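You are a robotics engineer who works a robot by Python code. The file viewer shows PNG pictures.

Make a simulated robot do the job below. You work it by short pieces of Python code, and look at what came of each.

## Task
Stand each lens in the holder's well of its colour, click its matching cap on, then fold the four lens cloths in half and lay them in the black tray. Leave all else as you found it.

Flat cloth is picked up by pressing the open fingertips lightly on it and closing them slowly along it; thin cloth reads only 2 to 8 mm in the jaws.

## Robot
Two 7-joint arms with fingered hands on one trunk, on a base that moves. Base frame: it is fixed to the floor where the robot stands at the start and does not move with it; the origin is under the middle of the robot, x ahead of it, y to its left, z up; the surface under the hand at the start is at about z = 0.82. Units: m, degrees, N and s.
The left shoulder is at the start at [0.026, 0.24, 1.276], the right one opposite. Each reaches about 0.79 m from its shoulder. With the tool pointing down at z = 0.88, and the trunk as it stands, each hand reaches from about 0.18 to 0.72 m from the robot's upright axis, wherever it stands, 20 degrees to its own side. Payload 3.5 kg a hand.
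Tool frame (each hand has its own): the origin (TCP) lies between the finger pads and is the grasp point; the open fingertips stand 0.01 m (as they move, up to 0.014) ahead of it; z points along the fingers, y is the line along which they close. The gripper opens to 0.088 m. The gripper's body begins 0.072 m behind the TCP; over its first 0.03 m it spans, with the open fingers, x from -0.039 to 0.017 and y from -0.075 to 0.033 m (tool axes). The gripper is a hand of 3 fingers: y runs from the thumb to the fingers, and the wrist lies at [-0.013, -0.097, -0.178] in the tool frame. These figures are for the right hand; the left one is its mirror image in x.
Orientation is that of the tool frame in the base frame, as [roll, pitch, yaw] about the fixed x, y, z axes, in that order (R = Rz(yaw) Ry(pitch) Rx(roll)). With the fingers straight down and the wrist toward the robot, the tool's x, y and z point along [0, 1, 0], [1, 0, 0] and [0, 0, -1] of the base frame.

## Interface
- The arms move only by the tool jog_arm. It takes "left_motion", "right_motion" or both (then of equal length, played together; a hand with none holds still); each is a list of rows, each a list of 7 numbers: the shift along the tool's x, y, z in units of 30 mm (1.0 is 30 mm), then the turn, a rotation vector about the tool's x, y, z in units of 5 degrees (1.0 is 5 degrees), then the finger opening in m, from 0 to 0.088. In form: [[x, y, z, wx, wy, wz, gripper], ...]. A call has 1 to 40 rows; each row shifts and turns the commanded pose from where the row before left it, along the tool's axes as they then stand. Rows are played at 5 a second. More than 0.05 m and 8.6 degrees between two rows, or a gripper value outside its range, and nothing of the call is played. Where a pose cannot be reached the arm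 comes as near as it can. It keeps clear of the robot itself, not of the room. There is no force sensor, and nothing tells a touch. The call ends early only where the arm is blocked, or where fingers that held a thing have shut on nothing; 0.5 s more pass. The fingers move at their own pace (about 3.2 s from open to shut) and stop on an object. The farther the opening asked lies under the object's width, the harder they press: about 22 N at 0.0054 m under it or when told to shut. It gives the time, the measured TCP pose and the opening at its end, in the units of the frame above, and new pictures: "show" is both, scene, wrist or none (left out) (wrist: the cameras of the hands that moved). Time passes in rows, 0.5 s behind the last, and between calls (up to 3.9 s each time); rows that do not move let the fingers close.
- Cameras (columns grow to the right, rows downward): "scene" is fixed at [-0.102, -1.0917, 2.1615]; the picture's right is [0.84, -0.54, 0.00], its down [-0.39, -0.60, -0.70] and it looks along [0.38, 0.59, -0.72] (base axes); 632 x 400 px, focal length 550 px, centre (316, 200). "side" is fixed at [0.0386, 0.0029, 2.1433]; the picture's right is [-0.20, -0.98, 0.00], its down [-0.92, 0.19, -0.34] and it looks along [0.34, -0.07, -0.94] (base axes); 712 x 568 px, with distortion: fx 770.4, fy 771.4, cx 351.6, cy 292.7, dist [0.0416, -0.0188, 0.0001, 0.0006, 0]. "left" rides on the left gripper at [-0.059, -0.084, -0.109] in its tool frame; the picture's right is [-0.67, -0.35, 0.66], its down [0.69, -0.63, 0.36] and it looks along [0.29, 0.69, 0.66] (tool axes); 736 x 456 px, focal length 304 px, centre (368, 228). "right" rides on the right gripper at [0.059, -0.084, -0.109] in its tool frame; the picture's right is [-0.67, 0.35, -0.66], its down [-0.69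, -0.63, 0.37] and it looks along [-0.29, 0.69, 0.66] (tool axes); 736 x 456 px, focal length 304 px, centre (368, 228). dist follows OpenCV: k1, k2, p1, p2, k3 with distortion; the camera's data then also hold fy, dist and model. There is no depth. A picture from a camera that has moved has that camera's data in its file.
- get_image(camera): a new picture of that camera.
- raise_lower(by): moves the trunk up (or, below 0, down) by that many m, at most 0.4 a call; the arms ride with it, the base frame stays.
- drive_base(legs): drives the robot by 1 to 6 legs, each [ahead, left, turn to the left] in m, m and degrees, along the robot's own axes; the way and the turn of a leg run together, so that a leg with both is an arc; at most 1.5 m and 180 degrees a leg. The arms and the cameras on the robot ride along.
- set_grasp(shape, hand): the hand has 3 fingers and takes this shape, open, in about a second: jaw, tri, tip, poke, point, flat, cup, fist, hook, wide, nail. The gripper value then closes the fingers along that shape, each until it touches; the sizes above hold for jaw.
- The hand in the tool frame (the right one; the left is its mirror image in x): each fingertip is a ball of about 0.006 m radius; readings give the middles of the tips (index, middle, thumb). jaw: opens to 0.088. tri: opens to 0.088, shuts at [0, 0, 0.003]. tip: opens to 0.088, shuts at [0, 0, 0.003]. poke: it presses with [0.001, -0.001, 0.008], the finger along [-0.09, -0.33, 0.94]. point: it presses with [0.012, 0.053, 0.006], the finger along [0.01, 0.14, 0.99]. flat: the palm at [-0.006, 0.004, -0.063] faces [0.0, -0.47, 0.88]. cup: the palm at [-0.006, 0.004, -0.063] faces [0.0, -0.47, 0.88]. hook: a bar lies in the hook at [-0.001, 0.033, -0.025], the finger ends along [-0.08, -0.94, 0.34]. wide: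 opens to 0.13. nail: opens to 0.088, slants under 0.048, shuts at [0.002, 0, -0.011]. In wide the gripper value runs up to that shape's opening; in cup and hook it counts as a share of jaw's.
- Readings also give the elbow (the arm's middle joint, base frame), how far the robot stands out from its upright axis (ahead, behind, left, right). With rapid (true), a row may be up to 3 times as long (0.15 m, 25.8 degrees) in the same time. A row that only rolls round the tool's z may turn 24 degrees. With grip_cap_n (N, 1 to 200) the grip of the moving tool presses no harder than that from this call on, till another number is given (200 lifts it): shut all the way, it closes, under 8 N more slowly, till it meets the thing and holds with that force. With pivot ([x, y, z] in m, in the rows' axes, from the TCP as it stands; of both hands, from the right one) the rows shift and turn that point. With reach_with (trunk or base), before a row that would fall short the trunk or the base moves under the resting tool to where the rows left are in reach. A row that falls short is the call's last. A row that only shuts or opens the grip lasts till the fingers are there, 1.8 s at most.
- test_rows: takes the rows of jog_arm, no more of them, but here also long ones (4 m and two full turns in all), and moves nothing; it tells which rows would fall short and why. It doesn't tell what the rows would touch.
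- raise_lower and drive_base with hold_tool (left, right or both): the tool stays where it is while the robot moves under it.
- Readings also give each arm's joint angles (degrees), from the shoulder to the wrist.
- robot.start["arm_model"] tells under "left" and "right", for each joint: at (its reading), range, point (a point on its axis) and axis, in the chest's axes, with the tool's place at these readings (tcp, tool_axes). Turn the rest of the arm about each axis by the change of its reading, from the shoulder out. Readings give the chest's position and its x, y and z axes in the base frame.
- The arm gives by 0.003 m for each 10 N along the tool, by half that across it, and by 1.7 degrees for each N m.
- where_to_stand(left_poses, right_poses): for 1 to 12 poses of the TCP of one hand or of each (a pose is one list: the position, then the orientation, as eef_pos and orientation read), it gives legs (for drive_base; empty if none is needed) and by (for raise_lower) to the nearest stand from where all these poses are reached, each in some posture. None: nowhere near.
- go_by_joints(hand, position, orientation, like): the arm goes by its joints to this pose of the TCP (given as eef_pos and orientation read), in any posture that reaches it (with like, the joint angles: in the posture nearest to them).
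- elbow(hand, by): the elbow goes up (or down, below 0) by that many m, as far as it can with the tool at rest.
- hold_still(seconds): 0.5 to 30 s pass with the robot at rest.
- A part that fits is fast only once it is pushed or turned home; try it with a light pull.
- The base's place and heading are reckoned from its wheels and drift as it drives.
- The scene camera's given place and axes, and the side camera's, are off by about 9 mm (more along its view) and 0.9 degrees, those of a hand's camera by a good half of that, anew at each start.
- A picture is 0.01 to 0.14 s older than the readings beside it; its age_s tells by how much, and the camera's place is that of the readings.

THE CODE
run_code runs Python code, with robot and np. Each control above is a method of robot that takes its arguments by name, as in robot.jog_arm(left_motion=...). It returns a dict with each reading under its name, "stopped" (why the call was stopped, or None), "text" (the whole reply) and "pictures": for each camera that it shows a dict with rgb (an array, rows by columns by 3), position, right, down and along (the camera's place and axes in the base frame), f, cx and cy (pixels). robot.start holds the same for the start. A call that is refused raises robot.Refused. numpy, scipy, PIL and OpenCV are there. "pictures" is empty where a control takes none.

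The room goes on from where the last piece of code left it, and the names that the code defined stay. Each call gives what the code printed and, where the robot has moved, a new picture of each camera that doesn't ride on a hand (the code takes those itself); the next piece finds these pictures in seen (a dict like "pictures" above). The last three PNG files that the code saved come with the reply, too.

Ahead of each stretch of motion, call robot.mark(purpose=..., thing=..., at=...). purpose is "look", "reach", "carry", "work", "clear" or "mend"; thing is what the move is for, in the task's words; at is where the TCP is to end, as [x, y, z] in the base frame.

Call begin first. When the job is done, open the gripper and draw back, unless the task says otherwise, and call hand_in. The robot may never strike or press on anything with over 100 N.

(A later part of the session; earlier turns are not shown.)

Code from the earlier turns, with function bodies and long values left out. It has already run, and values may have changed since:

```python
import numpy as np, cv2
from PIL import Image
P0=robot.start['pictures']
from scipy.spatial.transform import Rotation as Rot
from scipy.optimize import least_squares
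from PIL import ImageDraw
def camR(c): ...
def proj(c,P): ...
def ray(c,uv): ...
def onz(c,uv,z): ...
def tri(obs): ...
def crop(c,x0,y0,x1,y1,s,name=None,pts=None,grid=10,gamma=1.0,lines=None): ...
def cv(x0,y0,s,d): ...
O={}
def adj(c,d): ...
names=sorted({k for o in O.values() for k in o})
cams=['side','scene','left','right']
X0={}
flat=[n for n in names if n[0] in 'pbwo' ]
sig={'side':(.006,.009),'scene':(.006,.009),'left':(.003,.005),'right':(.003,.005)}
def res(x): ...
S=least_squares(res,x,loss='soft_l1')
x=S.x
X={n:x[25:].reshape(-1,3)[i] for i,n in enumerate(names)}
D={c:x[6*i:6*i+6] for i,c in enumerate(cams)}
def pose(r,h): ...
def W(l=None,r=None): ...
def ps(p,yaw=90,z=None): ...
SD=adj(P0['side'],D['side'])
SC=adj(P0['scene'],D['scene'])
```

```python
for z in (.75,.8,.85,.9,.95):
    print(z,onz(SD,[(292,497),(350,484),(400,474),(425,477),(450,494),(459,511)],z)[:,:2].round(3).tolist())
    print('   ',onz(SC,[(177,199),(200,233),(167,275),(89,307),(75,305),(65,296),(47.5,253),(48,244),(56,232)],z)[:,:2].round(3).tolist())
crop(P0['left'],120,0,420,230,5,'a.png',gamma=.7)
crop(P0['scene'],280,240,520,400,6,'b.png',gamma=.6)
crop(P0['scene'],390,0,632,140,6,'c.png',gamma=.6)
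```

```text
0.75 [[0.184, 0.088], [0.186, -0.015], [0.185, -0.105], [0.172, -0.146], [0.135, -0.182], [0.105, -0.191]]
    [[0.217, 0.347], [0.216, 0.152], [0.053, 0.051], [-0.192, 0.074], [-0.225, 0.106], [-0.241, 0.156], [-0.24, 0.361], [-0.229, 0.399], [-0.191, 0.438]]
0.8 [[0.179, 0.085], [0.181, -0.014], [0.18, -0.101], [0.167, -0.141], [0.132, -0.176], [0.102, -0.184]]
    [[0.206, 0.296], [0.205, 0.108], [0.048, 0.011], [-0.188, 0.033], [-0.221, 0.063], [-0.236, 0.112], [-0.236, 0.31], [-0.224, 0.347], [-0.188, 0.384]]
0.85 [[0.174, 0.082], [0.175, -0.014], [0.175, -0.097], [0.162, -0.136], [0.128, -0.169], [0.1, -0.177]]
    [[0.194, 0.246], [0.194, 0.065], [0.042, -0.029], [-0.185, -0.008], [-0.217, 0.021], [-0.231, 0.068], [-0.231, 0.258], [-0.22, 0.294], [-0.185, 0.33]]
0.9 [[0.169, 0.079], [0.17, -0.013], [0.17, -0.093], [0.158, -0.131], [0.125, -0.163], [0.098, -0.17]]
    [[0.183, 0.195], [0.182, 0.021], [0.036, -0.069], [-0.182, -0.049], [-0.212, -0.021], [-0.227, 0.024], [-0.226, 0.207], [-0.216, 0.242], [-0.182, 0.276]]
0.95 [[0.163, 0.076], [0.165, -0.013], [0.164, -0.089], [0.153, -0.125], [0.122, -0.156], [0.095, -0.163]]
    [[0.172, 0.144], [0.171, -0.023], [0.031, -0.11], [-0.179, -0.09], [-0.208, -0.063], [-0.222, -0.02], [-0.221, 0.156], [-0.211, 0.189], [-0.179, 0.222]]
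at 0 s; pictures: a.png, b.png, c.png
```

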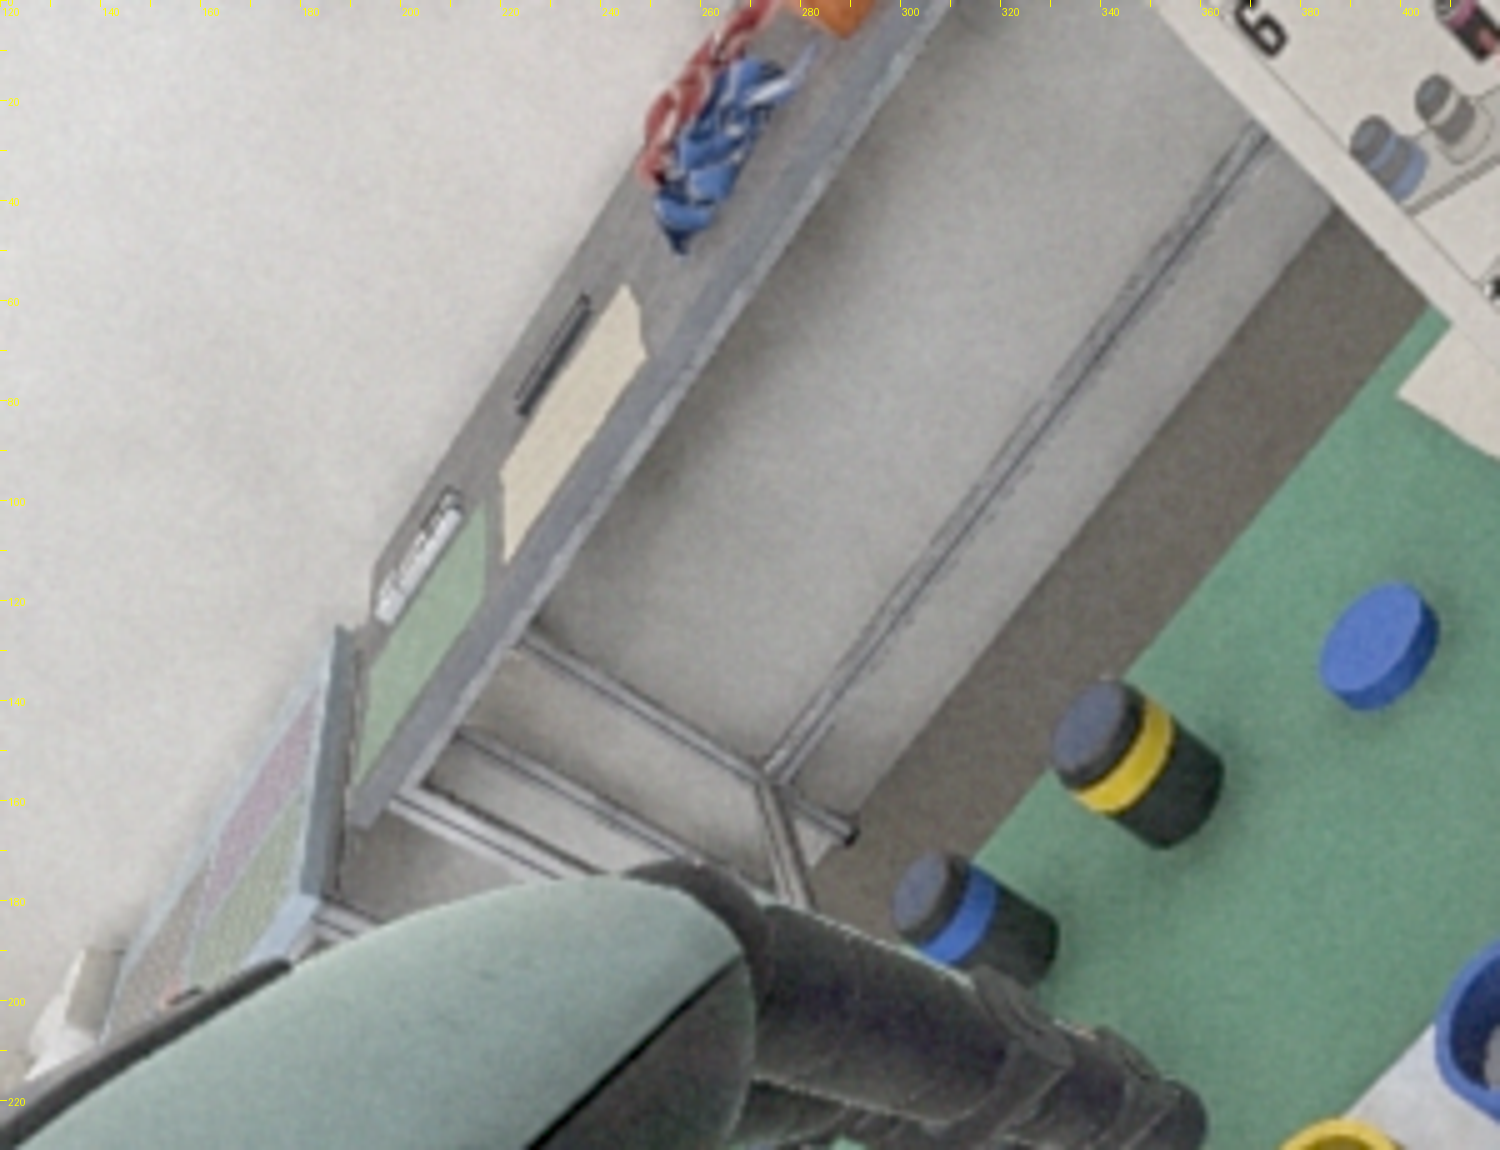

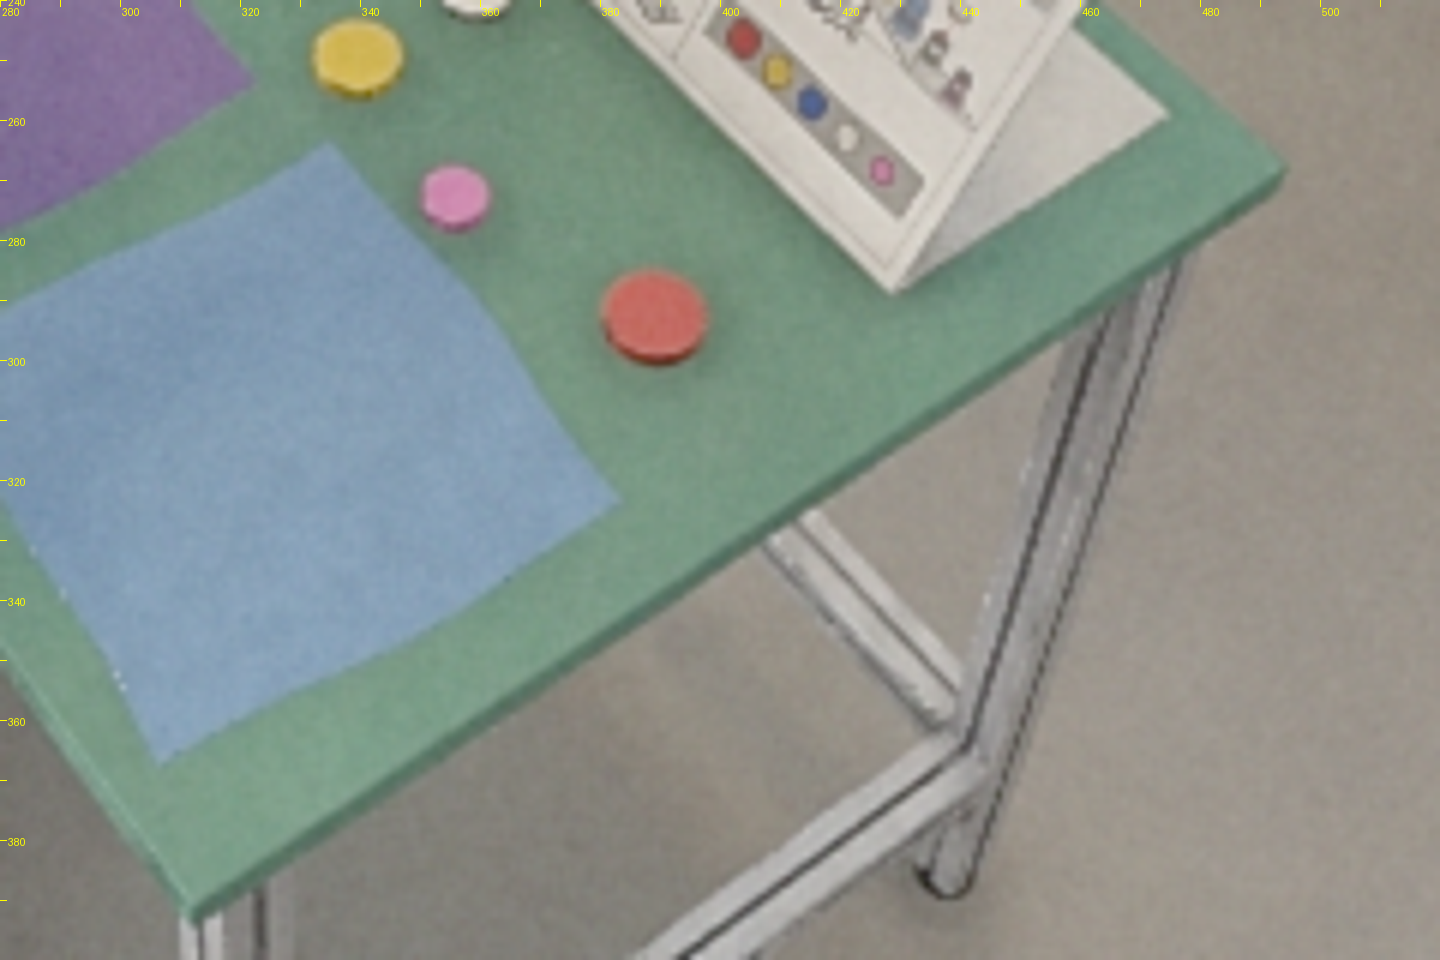

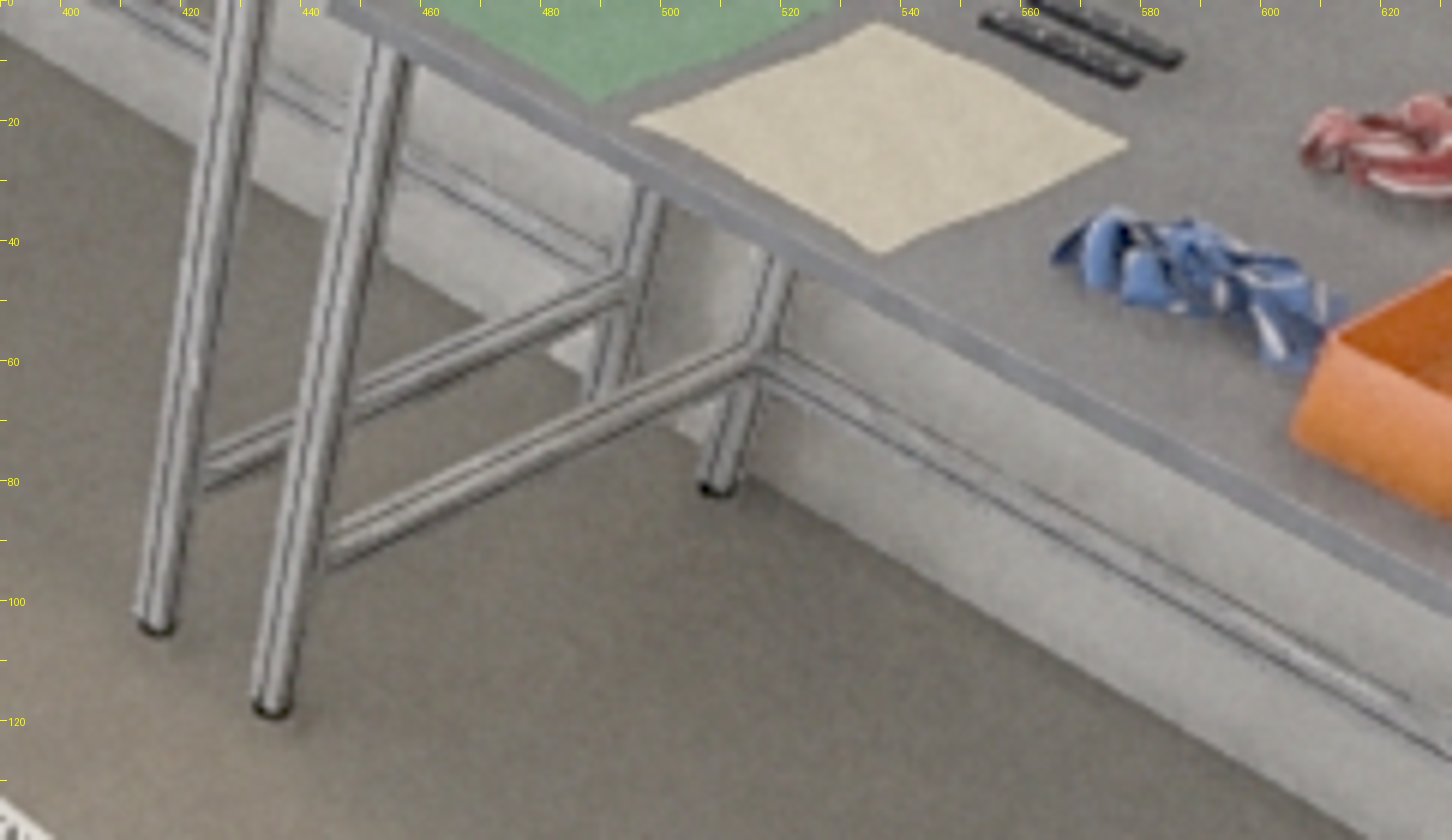

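```python
AM=robot.start['arm_model']
def fk(h,q):
    m=AM[h]; R=np.eye(3); t=np.zeros(3); pts=[];axs=[]
    for i in range(7):
        a=np.array(m['axis'][i]);a/=np.linalg.norm(a); p=np.array(m['point'][i])
        pts.append(R@p+t); axs.append(R@a)
        Ri=Rot.from_rotvec(a*np.radians(q[i]-m['at'][i])).as_matrix()
        t=R@(p-Ri@p)+t; R=R@Ri
    return R@np.array(m['tcp'])+t, R@np.array(m['tool_axes']).T, np.array(pts), np.array(axs)
def chest(r): return np.array(r['chest position']),np.array(r['chest axes']).T
def Rdown(yaw=90,tilt=0,roll=0):
    # tilt>0: fingers point ahead (along tool y)
    return Rot.from_euler('z',yaw,degrees=True).as_matrix()@Rot.from_euler('x',180,degrees=True).as_matrix()@Rot.from_euler('x',-tilt,degrees=True).as_matrix()@Rot.from_euler('y',roll,degrees=True).as_matrix()
def ik(h,p,R,ch,q0=None,ez=None):
    cp,cR=ch; m=AM[h]; lo,hi=np.array(m['range']).T
    q0=np.array(m['at']) if q0 is None else np.array(q0)
    def f(q):
        P,Rr,pts,_=fk(h,q)
        r=list((cR@P+cp-p)*1000)+list(Rot.from_matrix((cR@Rr).T@R).as_rotvec()*200)+list((q-q0)*.002)
        if ez is not None: r.append(((cR@pts[3]+cp)[2]-ez)*10)
        return r
    s=least_squares(f,np.clip(q0,lo+3,hi-3),bounds=(lo+2,hi-2))
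    P,Rr,pts,_=fk(h,s.x)
    return s.x,np.linalg.norm(s.fun[:6]),cR@pts[3]+cp
def rows_to(p0,R0,p1,R1,g,n=None,step=.04,astep=7.5):
    dist=np.linalg.norm(p1-p0); rv=Rot.from_matrix(R0.T@R1).as_rotvec()
    if n is None: n=max(1,int(np.ceil(max(dist/step,np.degrees(np.linalg.norm(rv))/astep))))
    out=[];R=R0
    for i in range(n):
        out.append([*(R.T@(p1-p0)/n/.03),*(np.degrees(rv)/n/5),g]); R=R@Rot.from_rotvec(rv/n).as_matrix()
    return [[float(v) for v in r] for r in out]
print(Rdown(90,20))
ch=chest(robot.start)
pl,Rl=pose(robot.start,'left')
for tgt,yaw,tilt in [([.62,.16,.86],85,0),([.6724,.1575,.86],85,0),([.6724,.1575,.86],85,20),([.772,.078,.86],78,0),([.772,.078,.86],78,20),([.772,.078,.86],78,35)]:
    q,e,el=ik('left',np.array(tgt),Rdown(yaw,tilt),ch)
    print(tgt,yaw,tilt,q.round(0),round(e,1),el)
    print(robot.test_rows(left_motion=rows_to(pl,Rl,np.array(tgt),Rdown(yaw,tilt),.08))['text'])
```

```text
[[ 0.      0.9397  0.342 ]
 [ 1.     -0.     -0.    ]
 [ 0.      0.342  -0.9397]]
[0.62, 0.16, 0.86] 85 0 [ 44.  14. -24.  53.  34. -61.  37.] 0.0 [0.2545 0.2715 1.0766]
every row is in reach
left fingertips at the last pose, as now bent (base frame): [[0.667, 0.151, 0.859], [0.67, 0.165, 0.858], [0.569, 0.165, 0.86]]
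[0.6724, 0.1575, 0.86] 85 0 [ 69.  11. -92.  11. 100. -31.  23.] 5.6 [0.311  0.2071 1.1596]
left hand would fall short: row 9 (row 9: the arm is stretched; short by 0.006 m and 0.0 degrees; the last pose is in reach with the trunk moved by -0.1 m; with reach_with the robot looks for a place from which the rows are in reach)
left fingertips at the last pose, as now bent (base frame): [[0.72, 0.149, 0.859], [0.722, 0.163, 0.858], [0.622, 0.162, 0.86]]
[0.6724, 0.1575, 0.86] 85 20 [ 48.  16. -38.  42.  10. -28.  53.] 0.0 [0.2654 0.271  1.0888]
every row is in reach
left fingertips at the last pose, as now bent (base frame): [[0.718, 0.149, 0.876], [0.72, 0.163, 0.876], [0.625, 0.162, 0.843]]
[0.772, 0.078, 0.86] 78 0 [ 72.   6. -92.  11.  89. -21.  26.] 96.1 [0.31   0.1815 1.1662]
left hand would fall short: row 9, 10, 11 (row 9: the arm is stretched; short by 0.038 m and 1.0 degrees; the last pose is in reach with the trunk moved by -0.3 m; with reach_with the robot looks for a place from which the rows are in reach)
left fingertips at the last pose, as now bent (base frame): [[0.818, 0.064, 0.859], [0.822, 0.077, 0.858], [0.722, 0.089, 0.86]]
[0.772, 0.078, 0.86] 78 20 [ 68.   5. -91.  11.  21.  -7.  84.] 74.9 [0.3018 0.1835 1.1485]
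left hand would fall short: row 9, 10, 11 (row 9: the arm is stretched; short by 0.009 m and 0.0 degrees; the last pose is in reach with the trunk moved by -0.2 m; with reach_with the robot looks for a place from which the rows are in reach)
left fingertips at the last pose, as now bent (base frame): [[0.816, 0.064, 0.877], [0.82, 0.078, 0.876], [0.725, 0.088, 0.844]]
[0.772, 0.078, 0.86] 78 35 [  65.   -6.   91.   11. -111.   13.   24.] 71.4 [0.2939 0.1854 1.1336]
left hand would fall short: row 10, 11 (row 10: the arm is stretched; short by 0.036 m and 3.0 degrees; the last pose is in reach with the trunk moved by -0.2 m; with reach_with the robot looks for a place from which the rows are in reach)
left fingertips at the last pose, as now bent (base frame): [[0.811, 0.065, 0.888], [0.815, 0.079, 0.888], [0.732, 0.087, 0.832]]
at 0 s; pictures: scene, side
```

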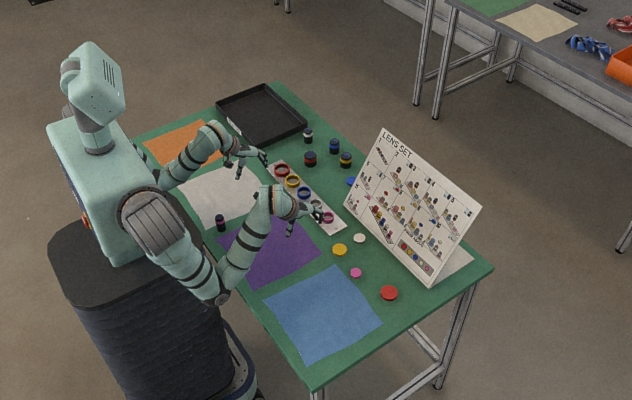

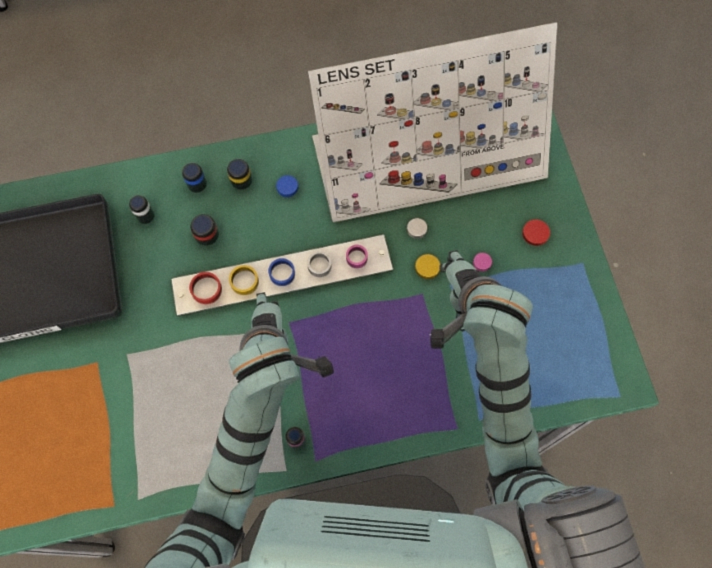

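```python
import re,time
def probe(tgt,yaw=90,tilt=0,h='left'):
    p0,R0=pose(robot.start,h)
    t=robot.test_rows(**{h+'_motion':rows_to(p0,R0,np.array(tgt),Rdown(yaw,tilt),.08,n=1)})['text']
    if 'every row' in t: return 0.0
    m=re.search(r'trunk moved by ([-0-9.]+) m',t)
    return float(m.group(1)) if m else t[:220]
t0=time.time()
for z in (.86,.76,.96):
    print(z,[(round(x,2),(lambda v: v if isinstance(v,float) else 'no')(probe([x,.227,z]))) for x in np.arange(.62,.9,.02)])
print(time.time()-t0)
```

```text
0.86 [(np.float64(0.62), 0.0), (np.float64(0.64), 0.0), (np.float64(0.66), 0.0), (np.float64(0.68), -0.1), (np.float64(0.7), -0.15), (np.float64(0.72), -0.15), (np.float64(0.74), -0.2), (np.float64(0.76), -0.25), (np.float64(0.78), -0.3), (np.float64(0.8), -0.35), (np.float64(0.82), -0.25), (np.float64(0.84), -0.3), (np.float64(0.86), 'no'), (np.float64(0.88), 'no'), (np.float64(0.9), 'no')]
0.76 [(np.float64(0.62), -0.1), (np.float64(0.64), -0.1), (np.float64(0.66), -0.15), (np.float64(0.68), -0.15), (np.float64(0.7), -0.2), (np.float64(0.72), -0.2), (np.float64(0.74), -0.25), (np.float64(0.76), -0.25), (np.float64(0.78), -0.3), (np.float64(0.8), -0.3), (np.float64(0.82), -0.35), (np.float64(0.84), -0.3), (np.float64(0.86), -0.35), (np.float64(0.88), 'no'), (np.float64(0.9), 'no')]
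0.96 [(np.float64(0.62), 0.0), (np.float64(0.64), 0.0), (np.float64(0.66), 0.0), (np.float64(0.68), 0.0), (np.float64(0.7), 0.0), (np.float64(0.72), -0.15), (np.float64(0.74), -0.2), (np.float64(0.76), -0.25), (np.float64(0.78), -0.2), (np.float64(0.8), -0.25), (np.float64(0.82), -0.35), (np.float64(0.84), 'no'), (np.float64(0.86), 'no'), (np.float64(0.88), 'no'), (np.float64(0.9), 'no')]
14.568279266357422
at 0 s; pictures: scene, side
```

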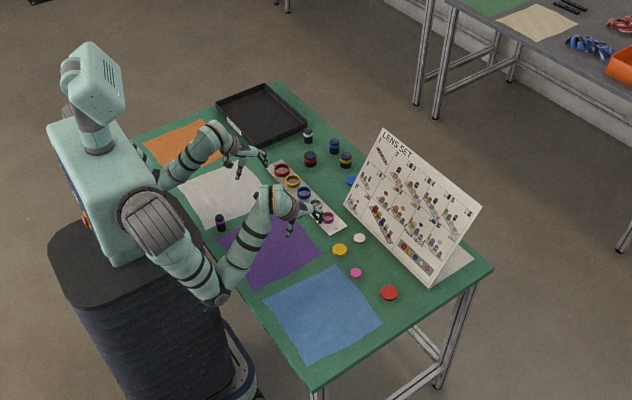

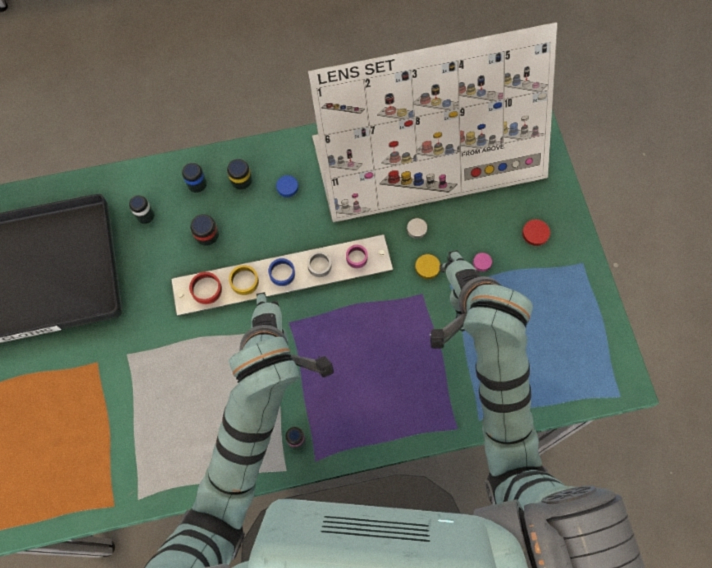

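```python
from scipy.ndimage import map_coordinates, gaussian_filter
def circ(x,y,z,r,th): return np.stack([x+r*np.cos(th),y+r*np.sin(th),np.full_like(th,z)],1)
TH=np.linspace(0,2*np.pi,73)
LC=adj(P0['left'],D['left']); RC=adj(P0['right'],D['right'])
def multi(ims,name,cols=3):
    w=max(i.width for i in ims);h=max(i.height for i in ims); rows=-(-len(ims)//cols)
    M=Image.new('RGB',(w*cols,h*rows))
    for k,i in enumerate(ims): M.paste(i,((k%cols)*w,(k//cols)*h))
    M.save(name)
def around(c,P,half,s,**kw):
    u,v=proj(c,P)[0]; return crop(c,u-half,v-half,u+half,v+half,s,**kw)
multi([around(LC,X[n]-[0,0,.02],25,10,gamma=.6) for n in('Ly','Lb','Lw')]+[around(SC,X[n]-[0,0,.02],14,17,gamma=.6) for n in('Lr','Lw','Lp')],'a.png')
multi([around(SD,X[n]-[0,0,.02],20,12,gamma=.6) for n in('Lr','Ly','Lb','Lw','Lp')],'b.png')
crop(P0['right'],330,0,580,220,6,'c.png')
```

```text
at 0 s; pictures: a.png, b.png, c.png
```

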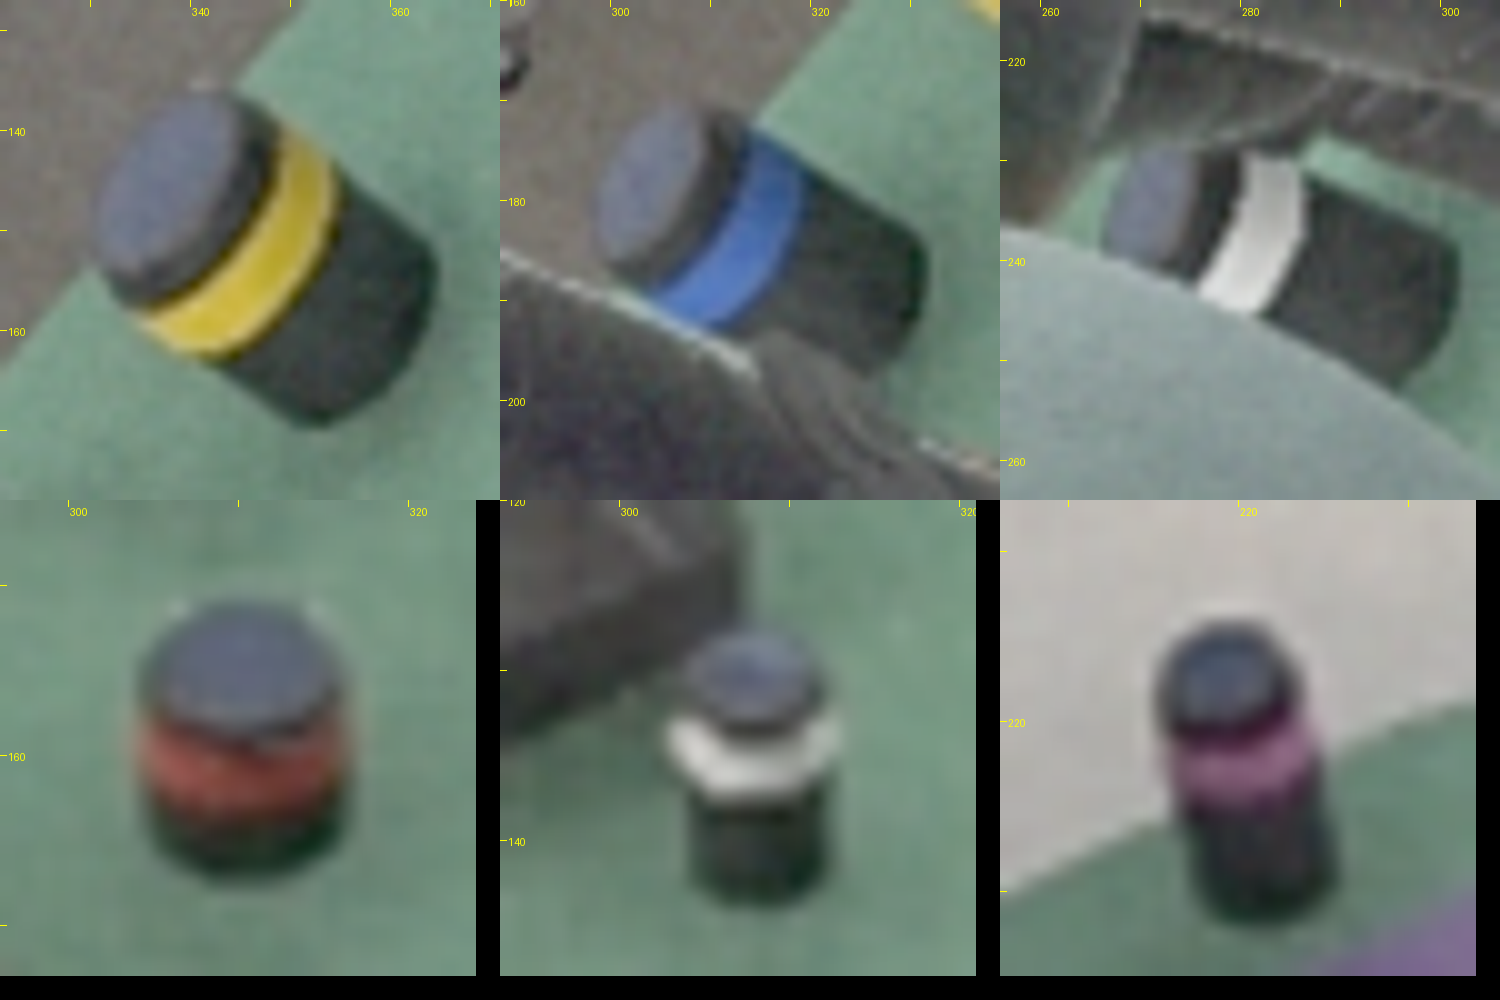

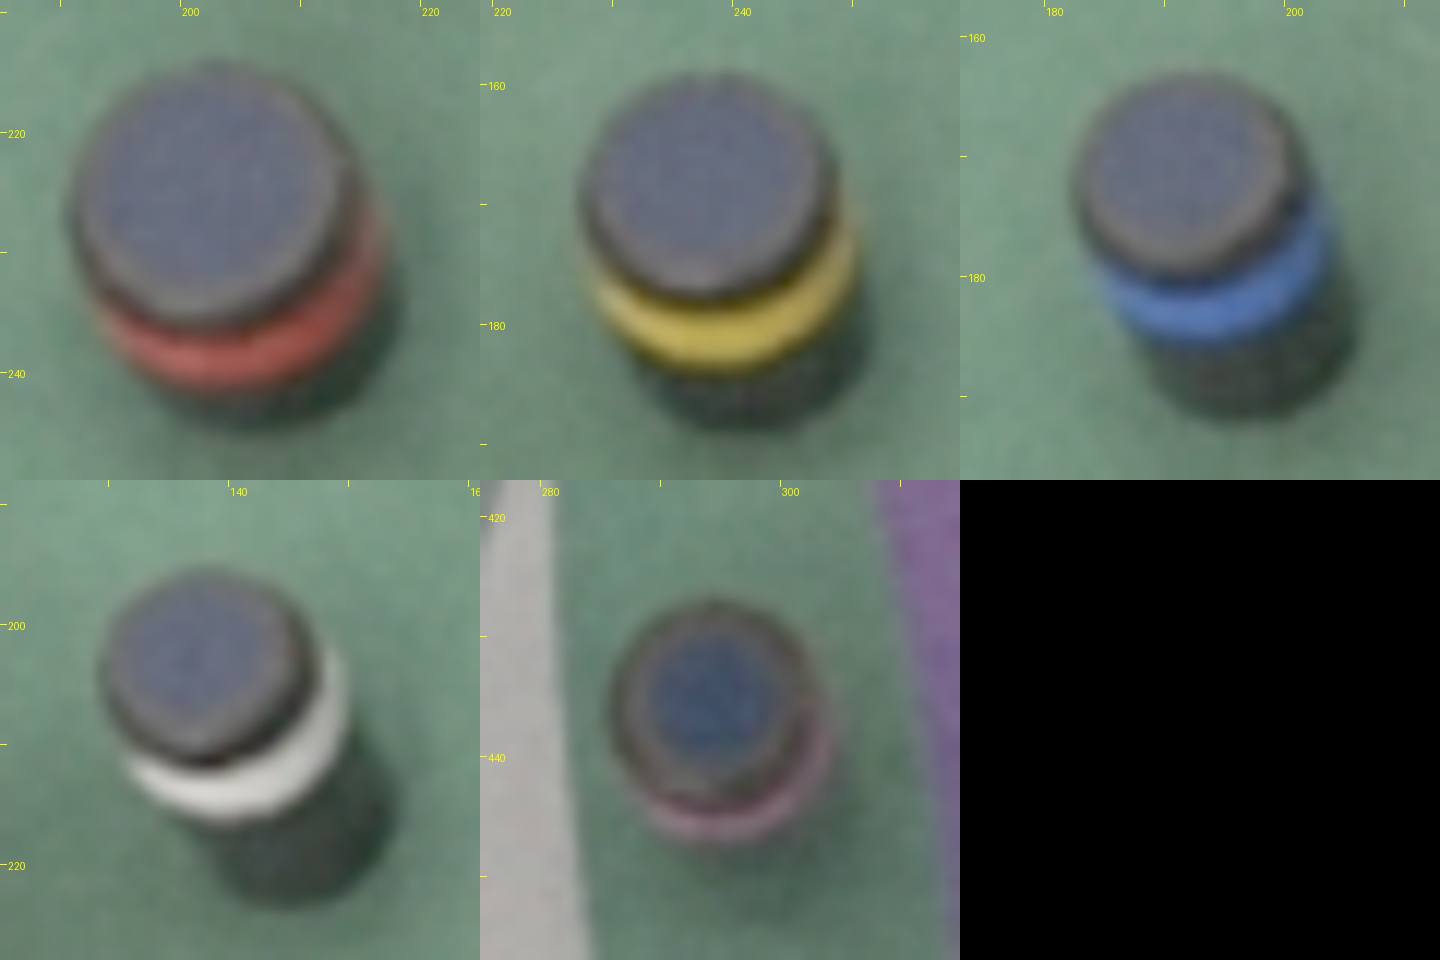

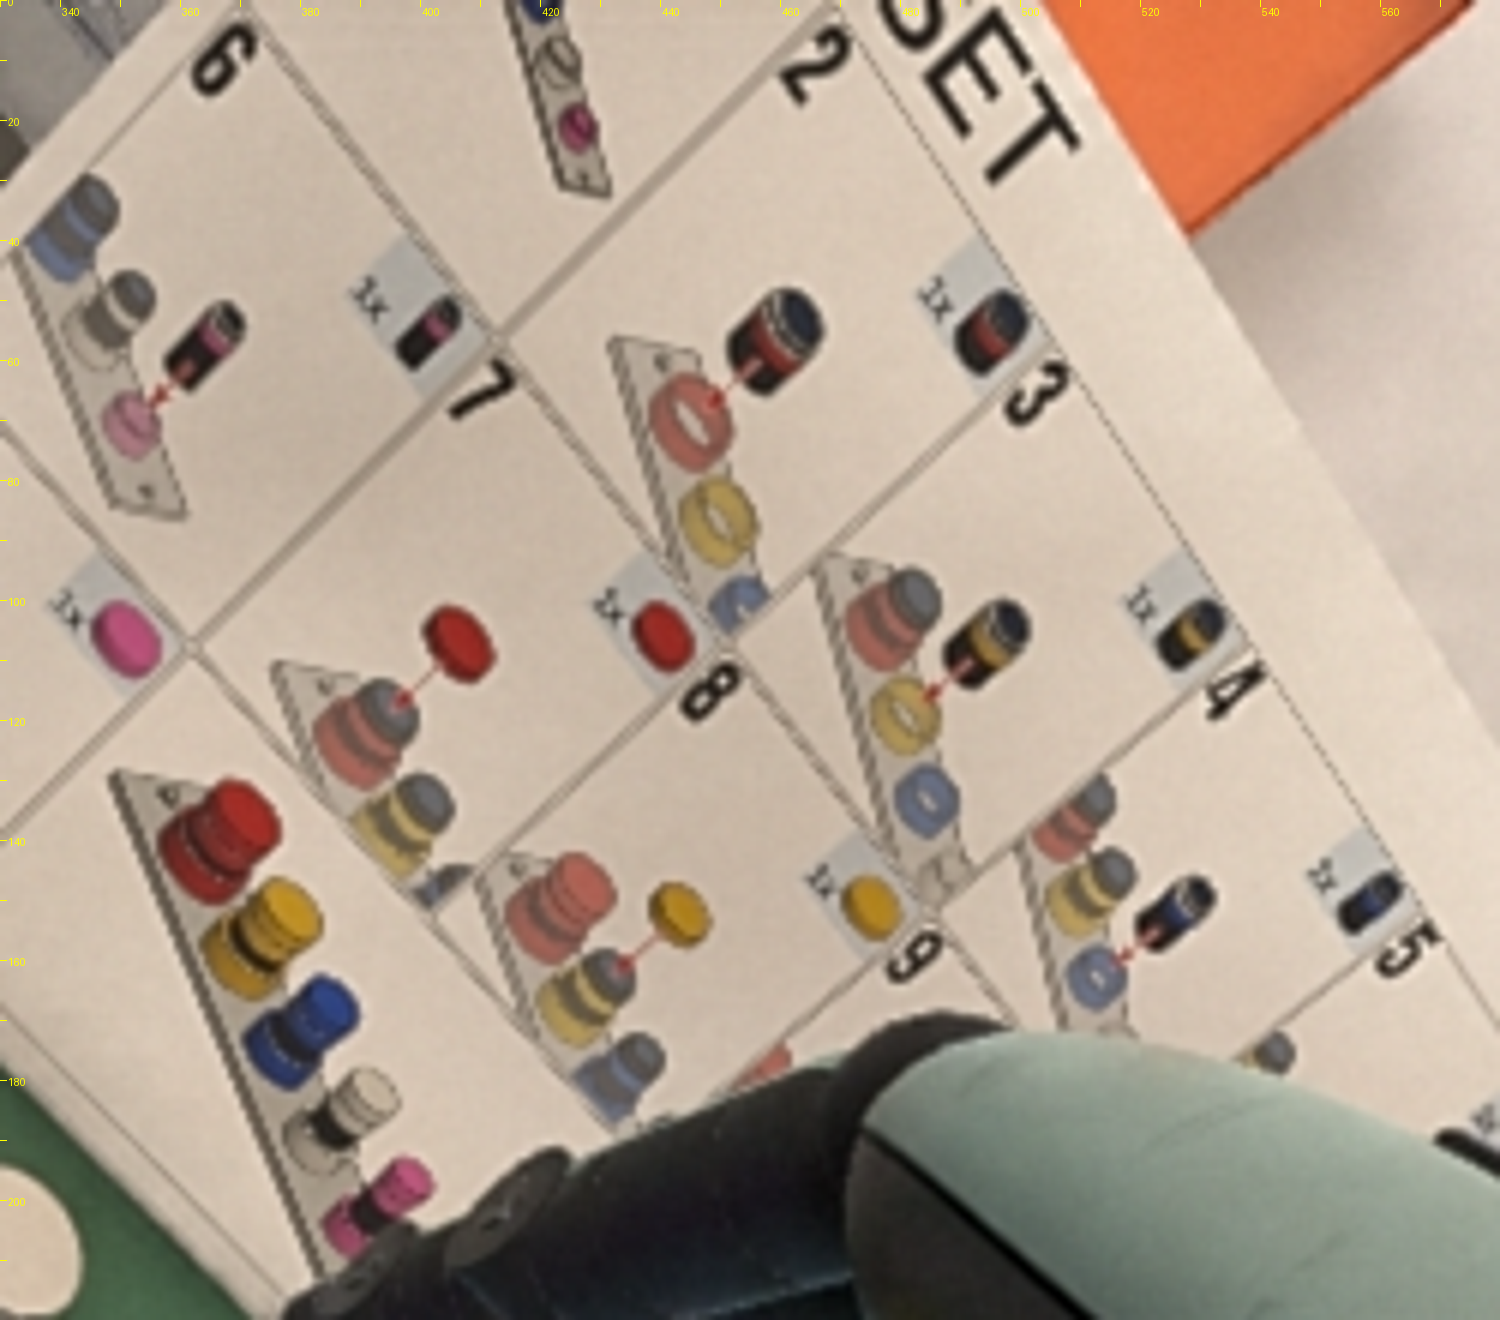

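```python
COL='rybwp'
PAR={'zT':.8245,'hP':.0065,'hW':.020,'hC':.010,'b0':.020,'b1':.009,'ch':.002}
for k,rl,hl in zip(COL,(.021,.019,.017,.015,.0135),(.045,.048,.050,.057,.058)):
    PAR.update({'rL'+k:rl,'hL'+k:hl,'rI'+k:rl+.002,'rO'+k:rl+.0055,'rC'+k:rl+.003})
    for t in 'LWC': PAR['x'+t+k],PAR['y'+t+k]=X[t+k][:2]
for c in cams:
    for i in range(6): PAR[f'D{c}{i}']=D[c][i]
def lin(e,P): return sum(w*(P[k] if k else 1) for k,w in e.items())
def add(*es):
    o={}
    for e in es:
        for k,w in e.items(): o[k]=o.get(k,0)+w
    return o
def model(n):
    """edges of object n: (kind, r expr, z expr[, z2]); n = type+colour(+suffix)"""
    t,k=n[0],n[1]
    if t=='W':
        zb={'zT':1,'hP':1}; zt=add(zb,{'hW':1}); ri={'rI'+k:1}; ro={'rO'+k:1}
        return [('all',ro,zt),('all',ri,zt),('near',ro,zb),('sil',ro,zb,zt),('floor',ri,zb,zt)]
    zb={'z'+n:1} if 'z'+n in PAR else ({'zT':1,'hP':1} if n[2:]=='in' else {'zT':1})
    if t=='C':
        zt=add(zb,{'hC':1}); r={'rC'+k:1}
        return [('all',r,zt),('near',r,zb),('sil',r,zb,zt)]
    if t=='L':
        zt=add(zb,{'hL'+k:1}); r={'rL'+k:1}; rb={'rL'+k:1,None:.0003}
        z0=add(zt,{'b0':-1}); z1=add(zt,{'b1':-1})
        e=[('near',rb,z0),('near',rb,z1),('far',add(r,{'ch':-1}),zt),('sil',r,z1,add(zt,{'ch':-1}))]
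        if n[2:]!='in': e+=[('near',r,zb),('sil',r,zb,z0)]
        return e
def opts(n,e,th,f,P):
    r=lin(e[1],P); z=lin(e[2],P)
    if e[0]=='sil': z=z+(lin(e[3],P)-z)*f
    else: z=np.full_like(th,z)
    p=np.stack([P['x'+n]+r*np.cos(th),P['y'+n]+r*np.sin(th),z],1)
    if 'a'+n in P:
        c0=np.array([P['x'+n],P['y'+n],P['z'+n]])
        p=(p-c0)@Rot.from_rotvec([P['a'+n],P['b'+n],0]).as_matrix().T+c0
    return p
VIEWS={}
def vcam(vn,P=None):
    P=PAR if P is None else P
    v=VIEWS[vn]; c=adj(v['c'],np.array([P[f'D{v["cam"]}{i}'] for i in range(6)]))
    if f'E{vn}0' in P:
        e=np.array([P[f'E{vn}{i}'] for i in range(6)]); Re=Rot.from_rotvec(e[3:]).as_matrix(); p=v['p']
        c['position']=Re@(c['position']-p)+p+e[:3]
        for a in('right','down','along'): c[a]=Re@c[a]
    st=v.get('stand')
    if st:
        Rs=Rot.from_rotvec([0,0,P[f'S{st}2']]).as_matrix(); o=np.array([.56,0,0])
        c['position']=Rs@(c['position']-o)+o+[P[f'S{st}0'],P[f'S{st}1'],0]
        for a in('right','down','along'): c[a]=Rs@c[a]
    return c
def handmask(h,tips):
    M=np.zeros((456,736),np.uint8)
    poly=np.array([(0,245),(20,255),(100,215),(175,185),(250,168),(272,176),(275,228),(320,262),(350,312),(330,345),(300,370),(215,335),(175,400),(100,456),(0,456)],float)
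    s=1 if h=='left' else -1
    if s<0: poly[:,0]=736-poly[:,0]
    cv2.fillPoly(M,[poly.astype(np.int32)],1)
    c={'position':np.array([-.059*s,-.084,-.109]),'right':np.array([-.67,-.35*s,.655*s]),'down':np.array([.686*s,-.63,.365]),'along':np.array([.285*s,.693,.662]),'f':303.5,'cx':368,'cy':228}
    T=proj(c,np.array(tips))+[0,9]
    def mx(p): return np.array([p[0] if s>0 else 736-p[0],p[1]])
    for t,b,w in((T[0],mx((262,193)),26),(T[1],mx((265,215)),24),(T[2]+[0,8],mx((300,320)),56)):
        cv2.line(M,tuple(int(a) for a in b),tuple(int(a) for a in t),1,w)
    cv2.line(M,tuple(int(a) for a in mx((262,193))),tuple(int(a) for a in (T[0]*.7+.3*mx((262,193))-[0,7])),1,30)
    return M
def addview(vn,cam,c,r=None,stand=None):
    v={'cam':cam,'c':c,'img':gaussian_filter(c['rgb'].astype(float),(.6,.6,0)),'mask':np.zeros(c['rgb'].shape[:2],np.uint8),'stand':stand,'E':{},'pts':{}}
    if cam in('left','right'):
        v['p'],v['R']=pose(r,cam); v['tips']=r[cam+'_fingertips']; v['mask']=handmask(cam,v['tips']); v['r']={k:x for k,x in r.items() if k!='pictures'}
        for i in range(6): PAR[f'E{vn}{i}']=0.
    VIEWS[vn]=v; return v
def measure(vn,n,rng=2.5,thr=5,occ=(),skip=()):
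    v=VIEWS[vn]; c=vcam(vn); P=PAR; out=[]; H,Wd=v['mask'].shape
    d=c['position'][:2]-[P['x'+n],P['y'+n]]; a0=np.arctan2(d[1],d[0]); dist=np.linalg.norm(d)
    for ie,e in enumerate(model(n)):
        if ie in skip: continue
        r=lin(e[1],P); ta=np.arccos(min(1,r/dist))
        rp=r*c['f']/np.linalg.norm(c['position']-[P['x'+n],P['y'+n],lin(e[2],P)]); N=int(np.clip(rp*2.5,16,60))
        if e[0]=='sil':
            m=max(2,int(N*(lin(e[3],P)-lin(e[2],P))/r/7)); f=np.tile(np.linspace(.2,.8,m),2); th=a0+np.repeat([ta,-ta],m)
            p=opts(n,e,th,f,P); p2=opts(n,e,th,f+.01,P)
            if abs(c['along'][2])>.9: continue
        else:
            th=a0+np.linspace(-np.pi,np.pi,N,endpoint=False); rel=np.abs(th-a0)
            if e[0]=='near': th=th[rel<ta-.12]
            if e[0]=='far': th=th[rel>ta+.5]
            if e[0]=='floor':
                p=opts(n,e,th,0,P); q=p+(c['position']-p)*((lin(e[3],P)-p[:,2])/(c['position'][2]-p[:,2]))[:,None]
                th=th[np.linalg.norm(q[:,:2]-[P['x'+n],P['y'+n]],axis=1)<r-.003]
            f=np.zeros_like(th)
            if len(th)==0: continue
            p=opts(n,e,th,f,P); p2=opts(n,e,th+.01,f,P)
        if ((p-c['position'])@c['along']).min()<.03: continue
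        uv=proj(c,p); t=proj(c,p2)-uv; t/=np.linalg.norm(t,axis=1,keepdims=True); nn=np.stack([t[:,1],-t[:,0]],1)
        ok=(uv[:,0]>5)&(uv[:,0]<Wd-5)&(uv[:,1]>5)&(uv[:,1]<H-5)
        ok&=v['mask'][np.clip(uv[:,1].astype(int),0,H-1),np.clip(uv[:,0].astype(int),0,Wd-1)]==0
        for (ox,oy,oz0,oz1,orad) in occ:
            for z in np.linspace(oz0,oz1,8):
                s=(z-p[:,2])/(c['position'][2]-p[:,2]); q=p+(c['position']-p)*s[:,None]
                ok&=~((s>0)&(np.hypot(q[:,0]-ox,q[:,1]-oy)<orad+.001))
        ss=np.arange(-rng-.5,rng+.51,.25)
        keep=[];mm=[]
        for i in np.where(ok)[0]:
            pr=0
            for o in(-1,0,1):
                q=uv[i]+ss[:,None]*nn[i]+o*.8*t[i]-.5
                pr=pr+np.stack([map_coordinates(v['img'][...,ch],[q[:,1],q[:,0]],order=1) for ch in range(3)],1)/3
            g=np.linalg.norm(pr[4:]-pr[:-4],axis=1); s2=ss[2:-2]
            j=np.argmax(g*np.exp(-.5*(s2/(rng*.9))**2))
            while 0<j<len(g)-1 and max(g[j-1],g[j+1])>g[j]: j+=1 if g[j+1]>g[j-1] else -1
            if j==0 or j==len(g)-1 or g[j]<thr: continue
            den=g[j-1]-2*g[j]+g[j+1]; sj=s2[j]+(.25*.5*(g[j-1]-g[j+1])/den if den<0 else 0)
            keep.append(i); mm.append(uv[i]+sj*nn[i])
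        if keep: out.append((e,th[keep],f[keep],np.array(mm),nn[keep]))
    v['E'][n]=out
PRI={}
for c in cams:
    for i in range(6): PRI[f'D{c}{i}']=(0,sig[c][i//3])
PRI.update({'ch':(.002,.0007),'b0':(.02,.003),'b1':(.009,.002)})
def keys_of(n):
    ks={'x'+n,'y'+n}|{a+n for a in 'ab' if a+n in PAR}
    for e in model(n):
        for ex in e[1:]: ks|={k for k in ex if k}
    return ks
def vres(vn,P,only=None):
    v=VIEWS[vn]; c=vcam(vn,P); r=[]; w=v.get('w',1.0)
    for n,L in v['E'].items():
        if only and n not in only: continue
        for e,th,f,mm,nn in L: r.append(((proj(c,opts(n,e,th,f,P))-mm)*nn).sum(1)/.6*w)
    for n,uv in v['pts'].items():
        if only and n not in only: continue
        r.append((proj(c,[P['px'+n],P['py'+n],P['zT']+.001 if n[0] in 'pbwo' else P['zT']+P['hP'] if n[0]=='h' else P['pz'+n]])[0]-uv)/.5)
    return np.concatenate(r) if r else np.zeros(0)
def vkeys(vn):
    v=VIEWS[vn]; ks={f'D{v["cam"]}{i}' for i in range(6)}
    if f'E{vn}0' in PAR: ks|={f'E{vn}{i}' for i in range(6)}
    if v['stand']: ks|={f'S{v["stand"]}{i}' for i in range(3)}
    for n,L in v['E'].items():
        if L: ks|=keys_of(n)
    for n in v['pts']: ks|={'px'+n,'py'+n,'zT','hP'}|({'pz'+n} if n[0] not in 'pbwoh' else set())
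    return ks
EXTRA=[]
def solve(views=None,free=None,it=3,only=None,verbose=True):
    global COV
    views=list(VIEWS) if views is None else views
    vk={vn:vkeys(vn) for vn in views}
    K=sorted(set().union(*vk.values())) if free is None else list(free)
    ix={k:i for i,k in enumerate(K)}
    for _ in range(it):
        A=np.eye(len(K))/.05**2; b=np.zeros(len(K)); rms={}
        for vn in views:
            r=vres(vn,PAR,only); ks=[k for k in vk[vn] if k in ix]
            if len(r)==0 or not ks: continue
            J=np.zeros((len(r),len(ks)))
            for j,k in enumerate(ks):
                P=dict(PAR); P[k]+=1e-5; J[:,j]=(vres(vn,P,only)-r)/1e-5
            w=1/(1+r**2); id_=[ix[k] for k in ks]
            A[np.ix_(id_,id_)]+=J.T@(J*w[:,None]); b[id_]-=J.T@(w*r); rms[vn]=round(float(np.median(np.abs(r))*.6),2)
        for k in K:
            pr=PRI.get(k) or ((0,.0005 if int(k[-1])<3 else .001) if k[0]=='E' else None)
            if pr: A[ix[k],ix[k]]+=1/pr[1]**2; b[ix[k]]+=(pr[0]-PAR[k])/pr[1]**2
        for ex,sg in EXTRA:
            g=np.zeros(len(K))
            for k,w in ex.items():
                if k in ix: g[ix[k]]=w
            A+=np.outer(g,g)/sg**2; b-=g*lin(ex,PAR)/sg**2
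        dx=np.linalg.solve(A,b)
        for k in K: PAR[k]+=dx[ix[k]]
    COV=dict(zip(K,np.sqrt(np.diag(np.linalg.inv(A)))))
    if verbose: print('median px',rms)
def show(vn,ns,half=60,s=6,gamma=.7,center=None):
    c=vcam(vn); v=VIEWS[vn]; pts=[m for n in ns for L in v['E'].get(n,[]) for m in L[3]]
    lines=[]
    for n in ns:
        for e in model(n):
            if e[0]!='sil': lines.append(proj(c,opts(n,e,TH,0,PAR)))
    u,w=center if center is not None else np.mean([l.mean(0) for l in lines],0)
    x0,y0=int(max(0,u-half)),int(max(0,w-half))
    im=crop(c,x0,y0,u+half,w+half,s,gamma=gamma,lines=lines); d=ImageDraw.Draw(im)
    for a,b_ in pts: d.ellipse([(a-x0)*s-1.3,(b_-y0)*s-1.3,(a-x0)*s+1.3,(b_-y0)*s+1.3],fill=(255,60,0))
    return im
def pr(*pre): print({k:(round(PAR[k]*1000,1),round(COV.get(k,0)*1000,1)) for k in PAR if any(k.startswith(p) for p in pre)}.__repr__().replace('np.float64',''))
for c in cams:
    v=addview(c+'0',c,P0[c],robot.start)
    for n,uv in O[c].items():
        if n[0] not in 'LWC':
            v['pts'][n]=np.array(uv); PAR['px'+n],PAR['py'+n],PAR['pz'+n]=X[n]
VIEWS['scene0']['pts'].pop('hNL')
VIS={'side0':[t+k for t in 'LWC' for k in COL if t+k!='Lp']+['Lp'],'scene0':['Lr','Ly','Lb','Lw','Lp','Cr','Cy','Cw','Cp','Wr','Wy','Wb'],
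     'left0':['Ly','Lb','Cb','Cw','Cy']+['W'+k for k in COL],'right0':['Cb','Cw','Cy','Cp','Wb','Ww','Wp']}
t0=time.time()
for rng in (2.0,1.5,1.25):
    for vn,ns in VIS.items():
        for n in ns: measure(vn,n,rng)
    solve(it=2)
print(time.time()-t0)
pr('z','h','b','ch'); pr('r'); pr('x','y'); pr('D')
multi([show('left0',['Wr','Wy','Wb'],70,5),show('right0',['Wb','Ww'],70,5),show('left0',['Ly','Lb','Cb'],70,5),show('right0',['Cy','Cw','Cp'],70,5)],'a.png',2)
multi([show('side0',['Lr','Ly','Lb','Lw'],70,6),show('scene0',['Lr','Ly','Lb','Lw'],35,12)],'b.png',2)
```

```text
median px {'side0': 0.22, 'scene0': 0.26, 'left0': 0.22, 'right0': 0.18}
median px {'side0': 0.14, 'scene0': 0.21, 'left0': 0.14, 'right0': 0.13}
median px {'side0': 0.15, 'scene0': 0.21, 'left0': 0.14, 'right0': 0.12}
4.306201934814453
{'zT': ((823.1), (2.6)), 'hP': ((7.6), (0.3)), 'hW': ((17.7), (0.1)), 'hC': ((10.4), (0.2)), 'b0': ((19.1), (0.5)), 'b1': ((6.3), (0.5)), 'ch': ((1.1), (0.4)), 'hLr': ((42.0), (0.9)), 'hLy': ((46.4), (0.6)), 'hLb': ((50.3), (0.6)), 'hLw': ((54.3), (0.9)), 'hLp': ((58.3), (1.3))}
{'rLr': ((22.4), (0.2)), 'rIr': ((23.4), (0.1)), 'rOr': ((27.6), (0.1)), 'rCr': ((24.2), (0.2)), 'rLy': ((20.0), (0.2)), 'rIy': ((21.2), (0.1)), 'rOy': ((25.7), (0.1)), 'rCy': ((22.2), (0.1)), 'rLb': ((18.2), (0.2)), 'rIb': ((19.4), (0.1)), 'rOb': ((23.7), (0.1)), 'rCb': ((20.0), (0.1)), 'rLw': ((16.2), (0.3)), 'rIw': ((17.3), (0.1)), 'rOw': ((21.8), (0.1)), 'rCw': ((18.3), (0.1)), 'rLp': ((13.9), (0.2)), 'rIp': ((15.3), (0.1)), 'rOp': ((19.8), (0.1)), 'rCp': ((16.3), (0.1))}
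{'xLr': ((674.0), (2.7)), 'yLr': ((158.8), (2.6)), 'xWr': ((561.8), (2.4)), 'yWr': ((172.3), (2.5)), 'xCr': ((553.6), (2.4)), 'yCr': ((-440.3), (2.3)), 'xLy': ((773.5), (2.8)), 'yLy': ((78.6), (2.6)), 'xWy': ((563.6), (2.4)), 'yWy': ((102.8), (2.3)), 'xCy': ((527.6), (2.2)), 'yCy': ((-229.2), (2.1)), 'xLb': ((781.8), (2.9)), 'yLb': ((162.8), (2.7)), 'xWb': ((565.0), (2.3)), 'yWb': ((33.4), (2.2)), 'xCb': ((739.6), (2.7)), 'yCb': ((-5.5), (2.4)), 'xLw': ((734.3), (2.9)), 'yLw': ((266.2), (2.9)), 'xWw': ((566.7), (2.3)), 'yWw': ((-36.0), (2.1)), 'xCw': ((605.8), (2.4)), 'yCw': ((-227.1), (2.2)), 'xLp': ((265.2), (2.1)), 'yLp': ((60.0), (2.1)), 'xWp': ((568.3), (2.3)), 'yWp': ((-105.5), (2.1)), 'xCp': ((516.4), (2.2)), 'yCp': ((-329.0), (2.1))}
{'Dside0': ((2.7), (3.6)), 'Dside1': ((-2.4), (3.7)), 'Dside2': ((7.1), (3.6)), 'Dside3': ((-7.0), (2.7)), 'Dside4': ((-8.8), (2.6)), 'Dside5': ((-3.0), (2.6)), 'Dscene0': ((-3.0), (4.1)), 'Dscene1': ((-5.9), (3.3)), 'Dscene2': ((-6.3), (4.9)), 'Dscene3': ((-7.2), (1.6)), 'Dscene4': ((-2.9), (2.4)), 'Dscene5': ((22.4), (2.6)), 'Dleft0': ((0.6), (2.0)), 'Dleft1': ((-0.6), (2.0)), 'Dleft2': ((-2.2), (2.1)), 'Dleft3': ((1.3), (2.3)), 'Dleft4': ((4.8), (1.8)), 'Dleft5': ((-3.0), (2.2)), 'Dright0': ((-2.2), (2.0)), 'Dright1': ((-1.3), (2.0)), 'Dright2': ((1.5), (2.0)), 'Dright3': ((2.8), (2.3)), 'Dright4': ((-4.4), (2.0)), 'Dright5': ((-1.4), (2.1))}
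at 0 s; pictures: a.png, b.png
```

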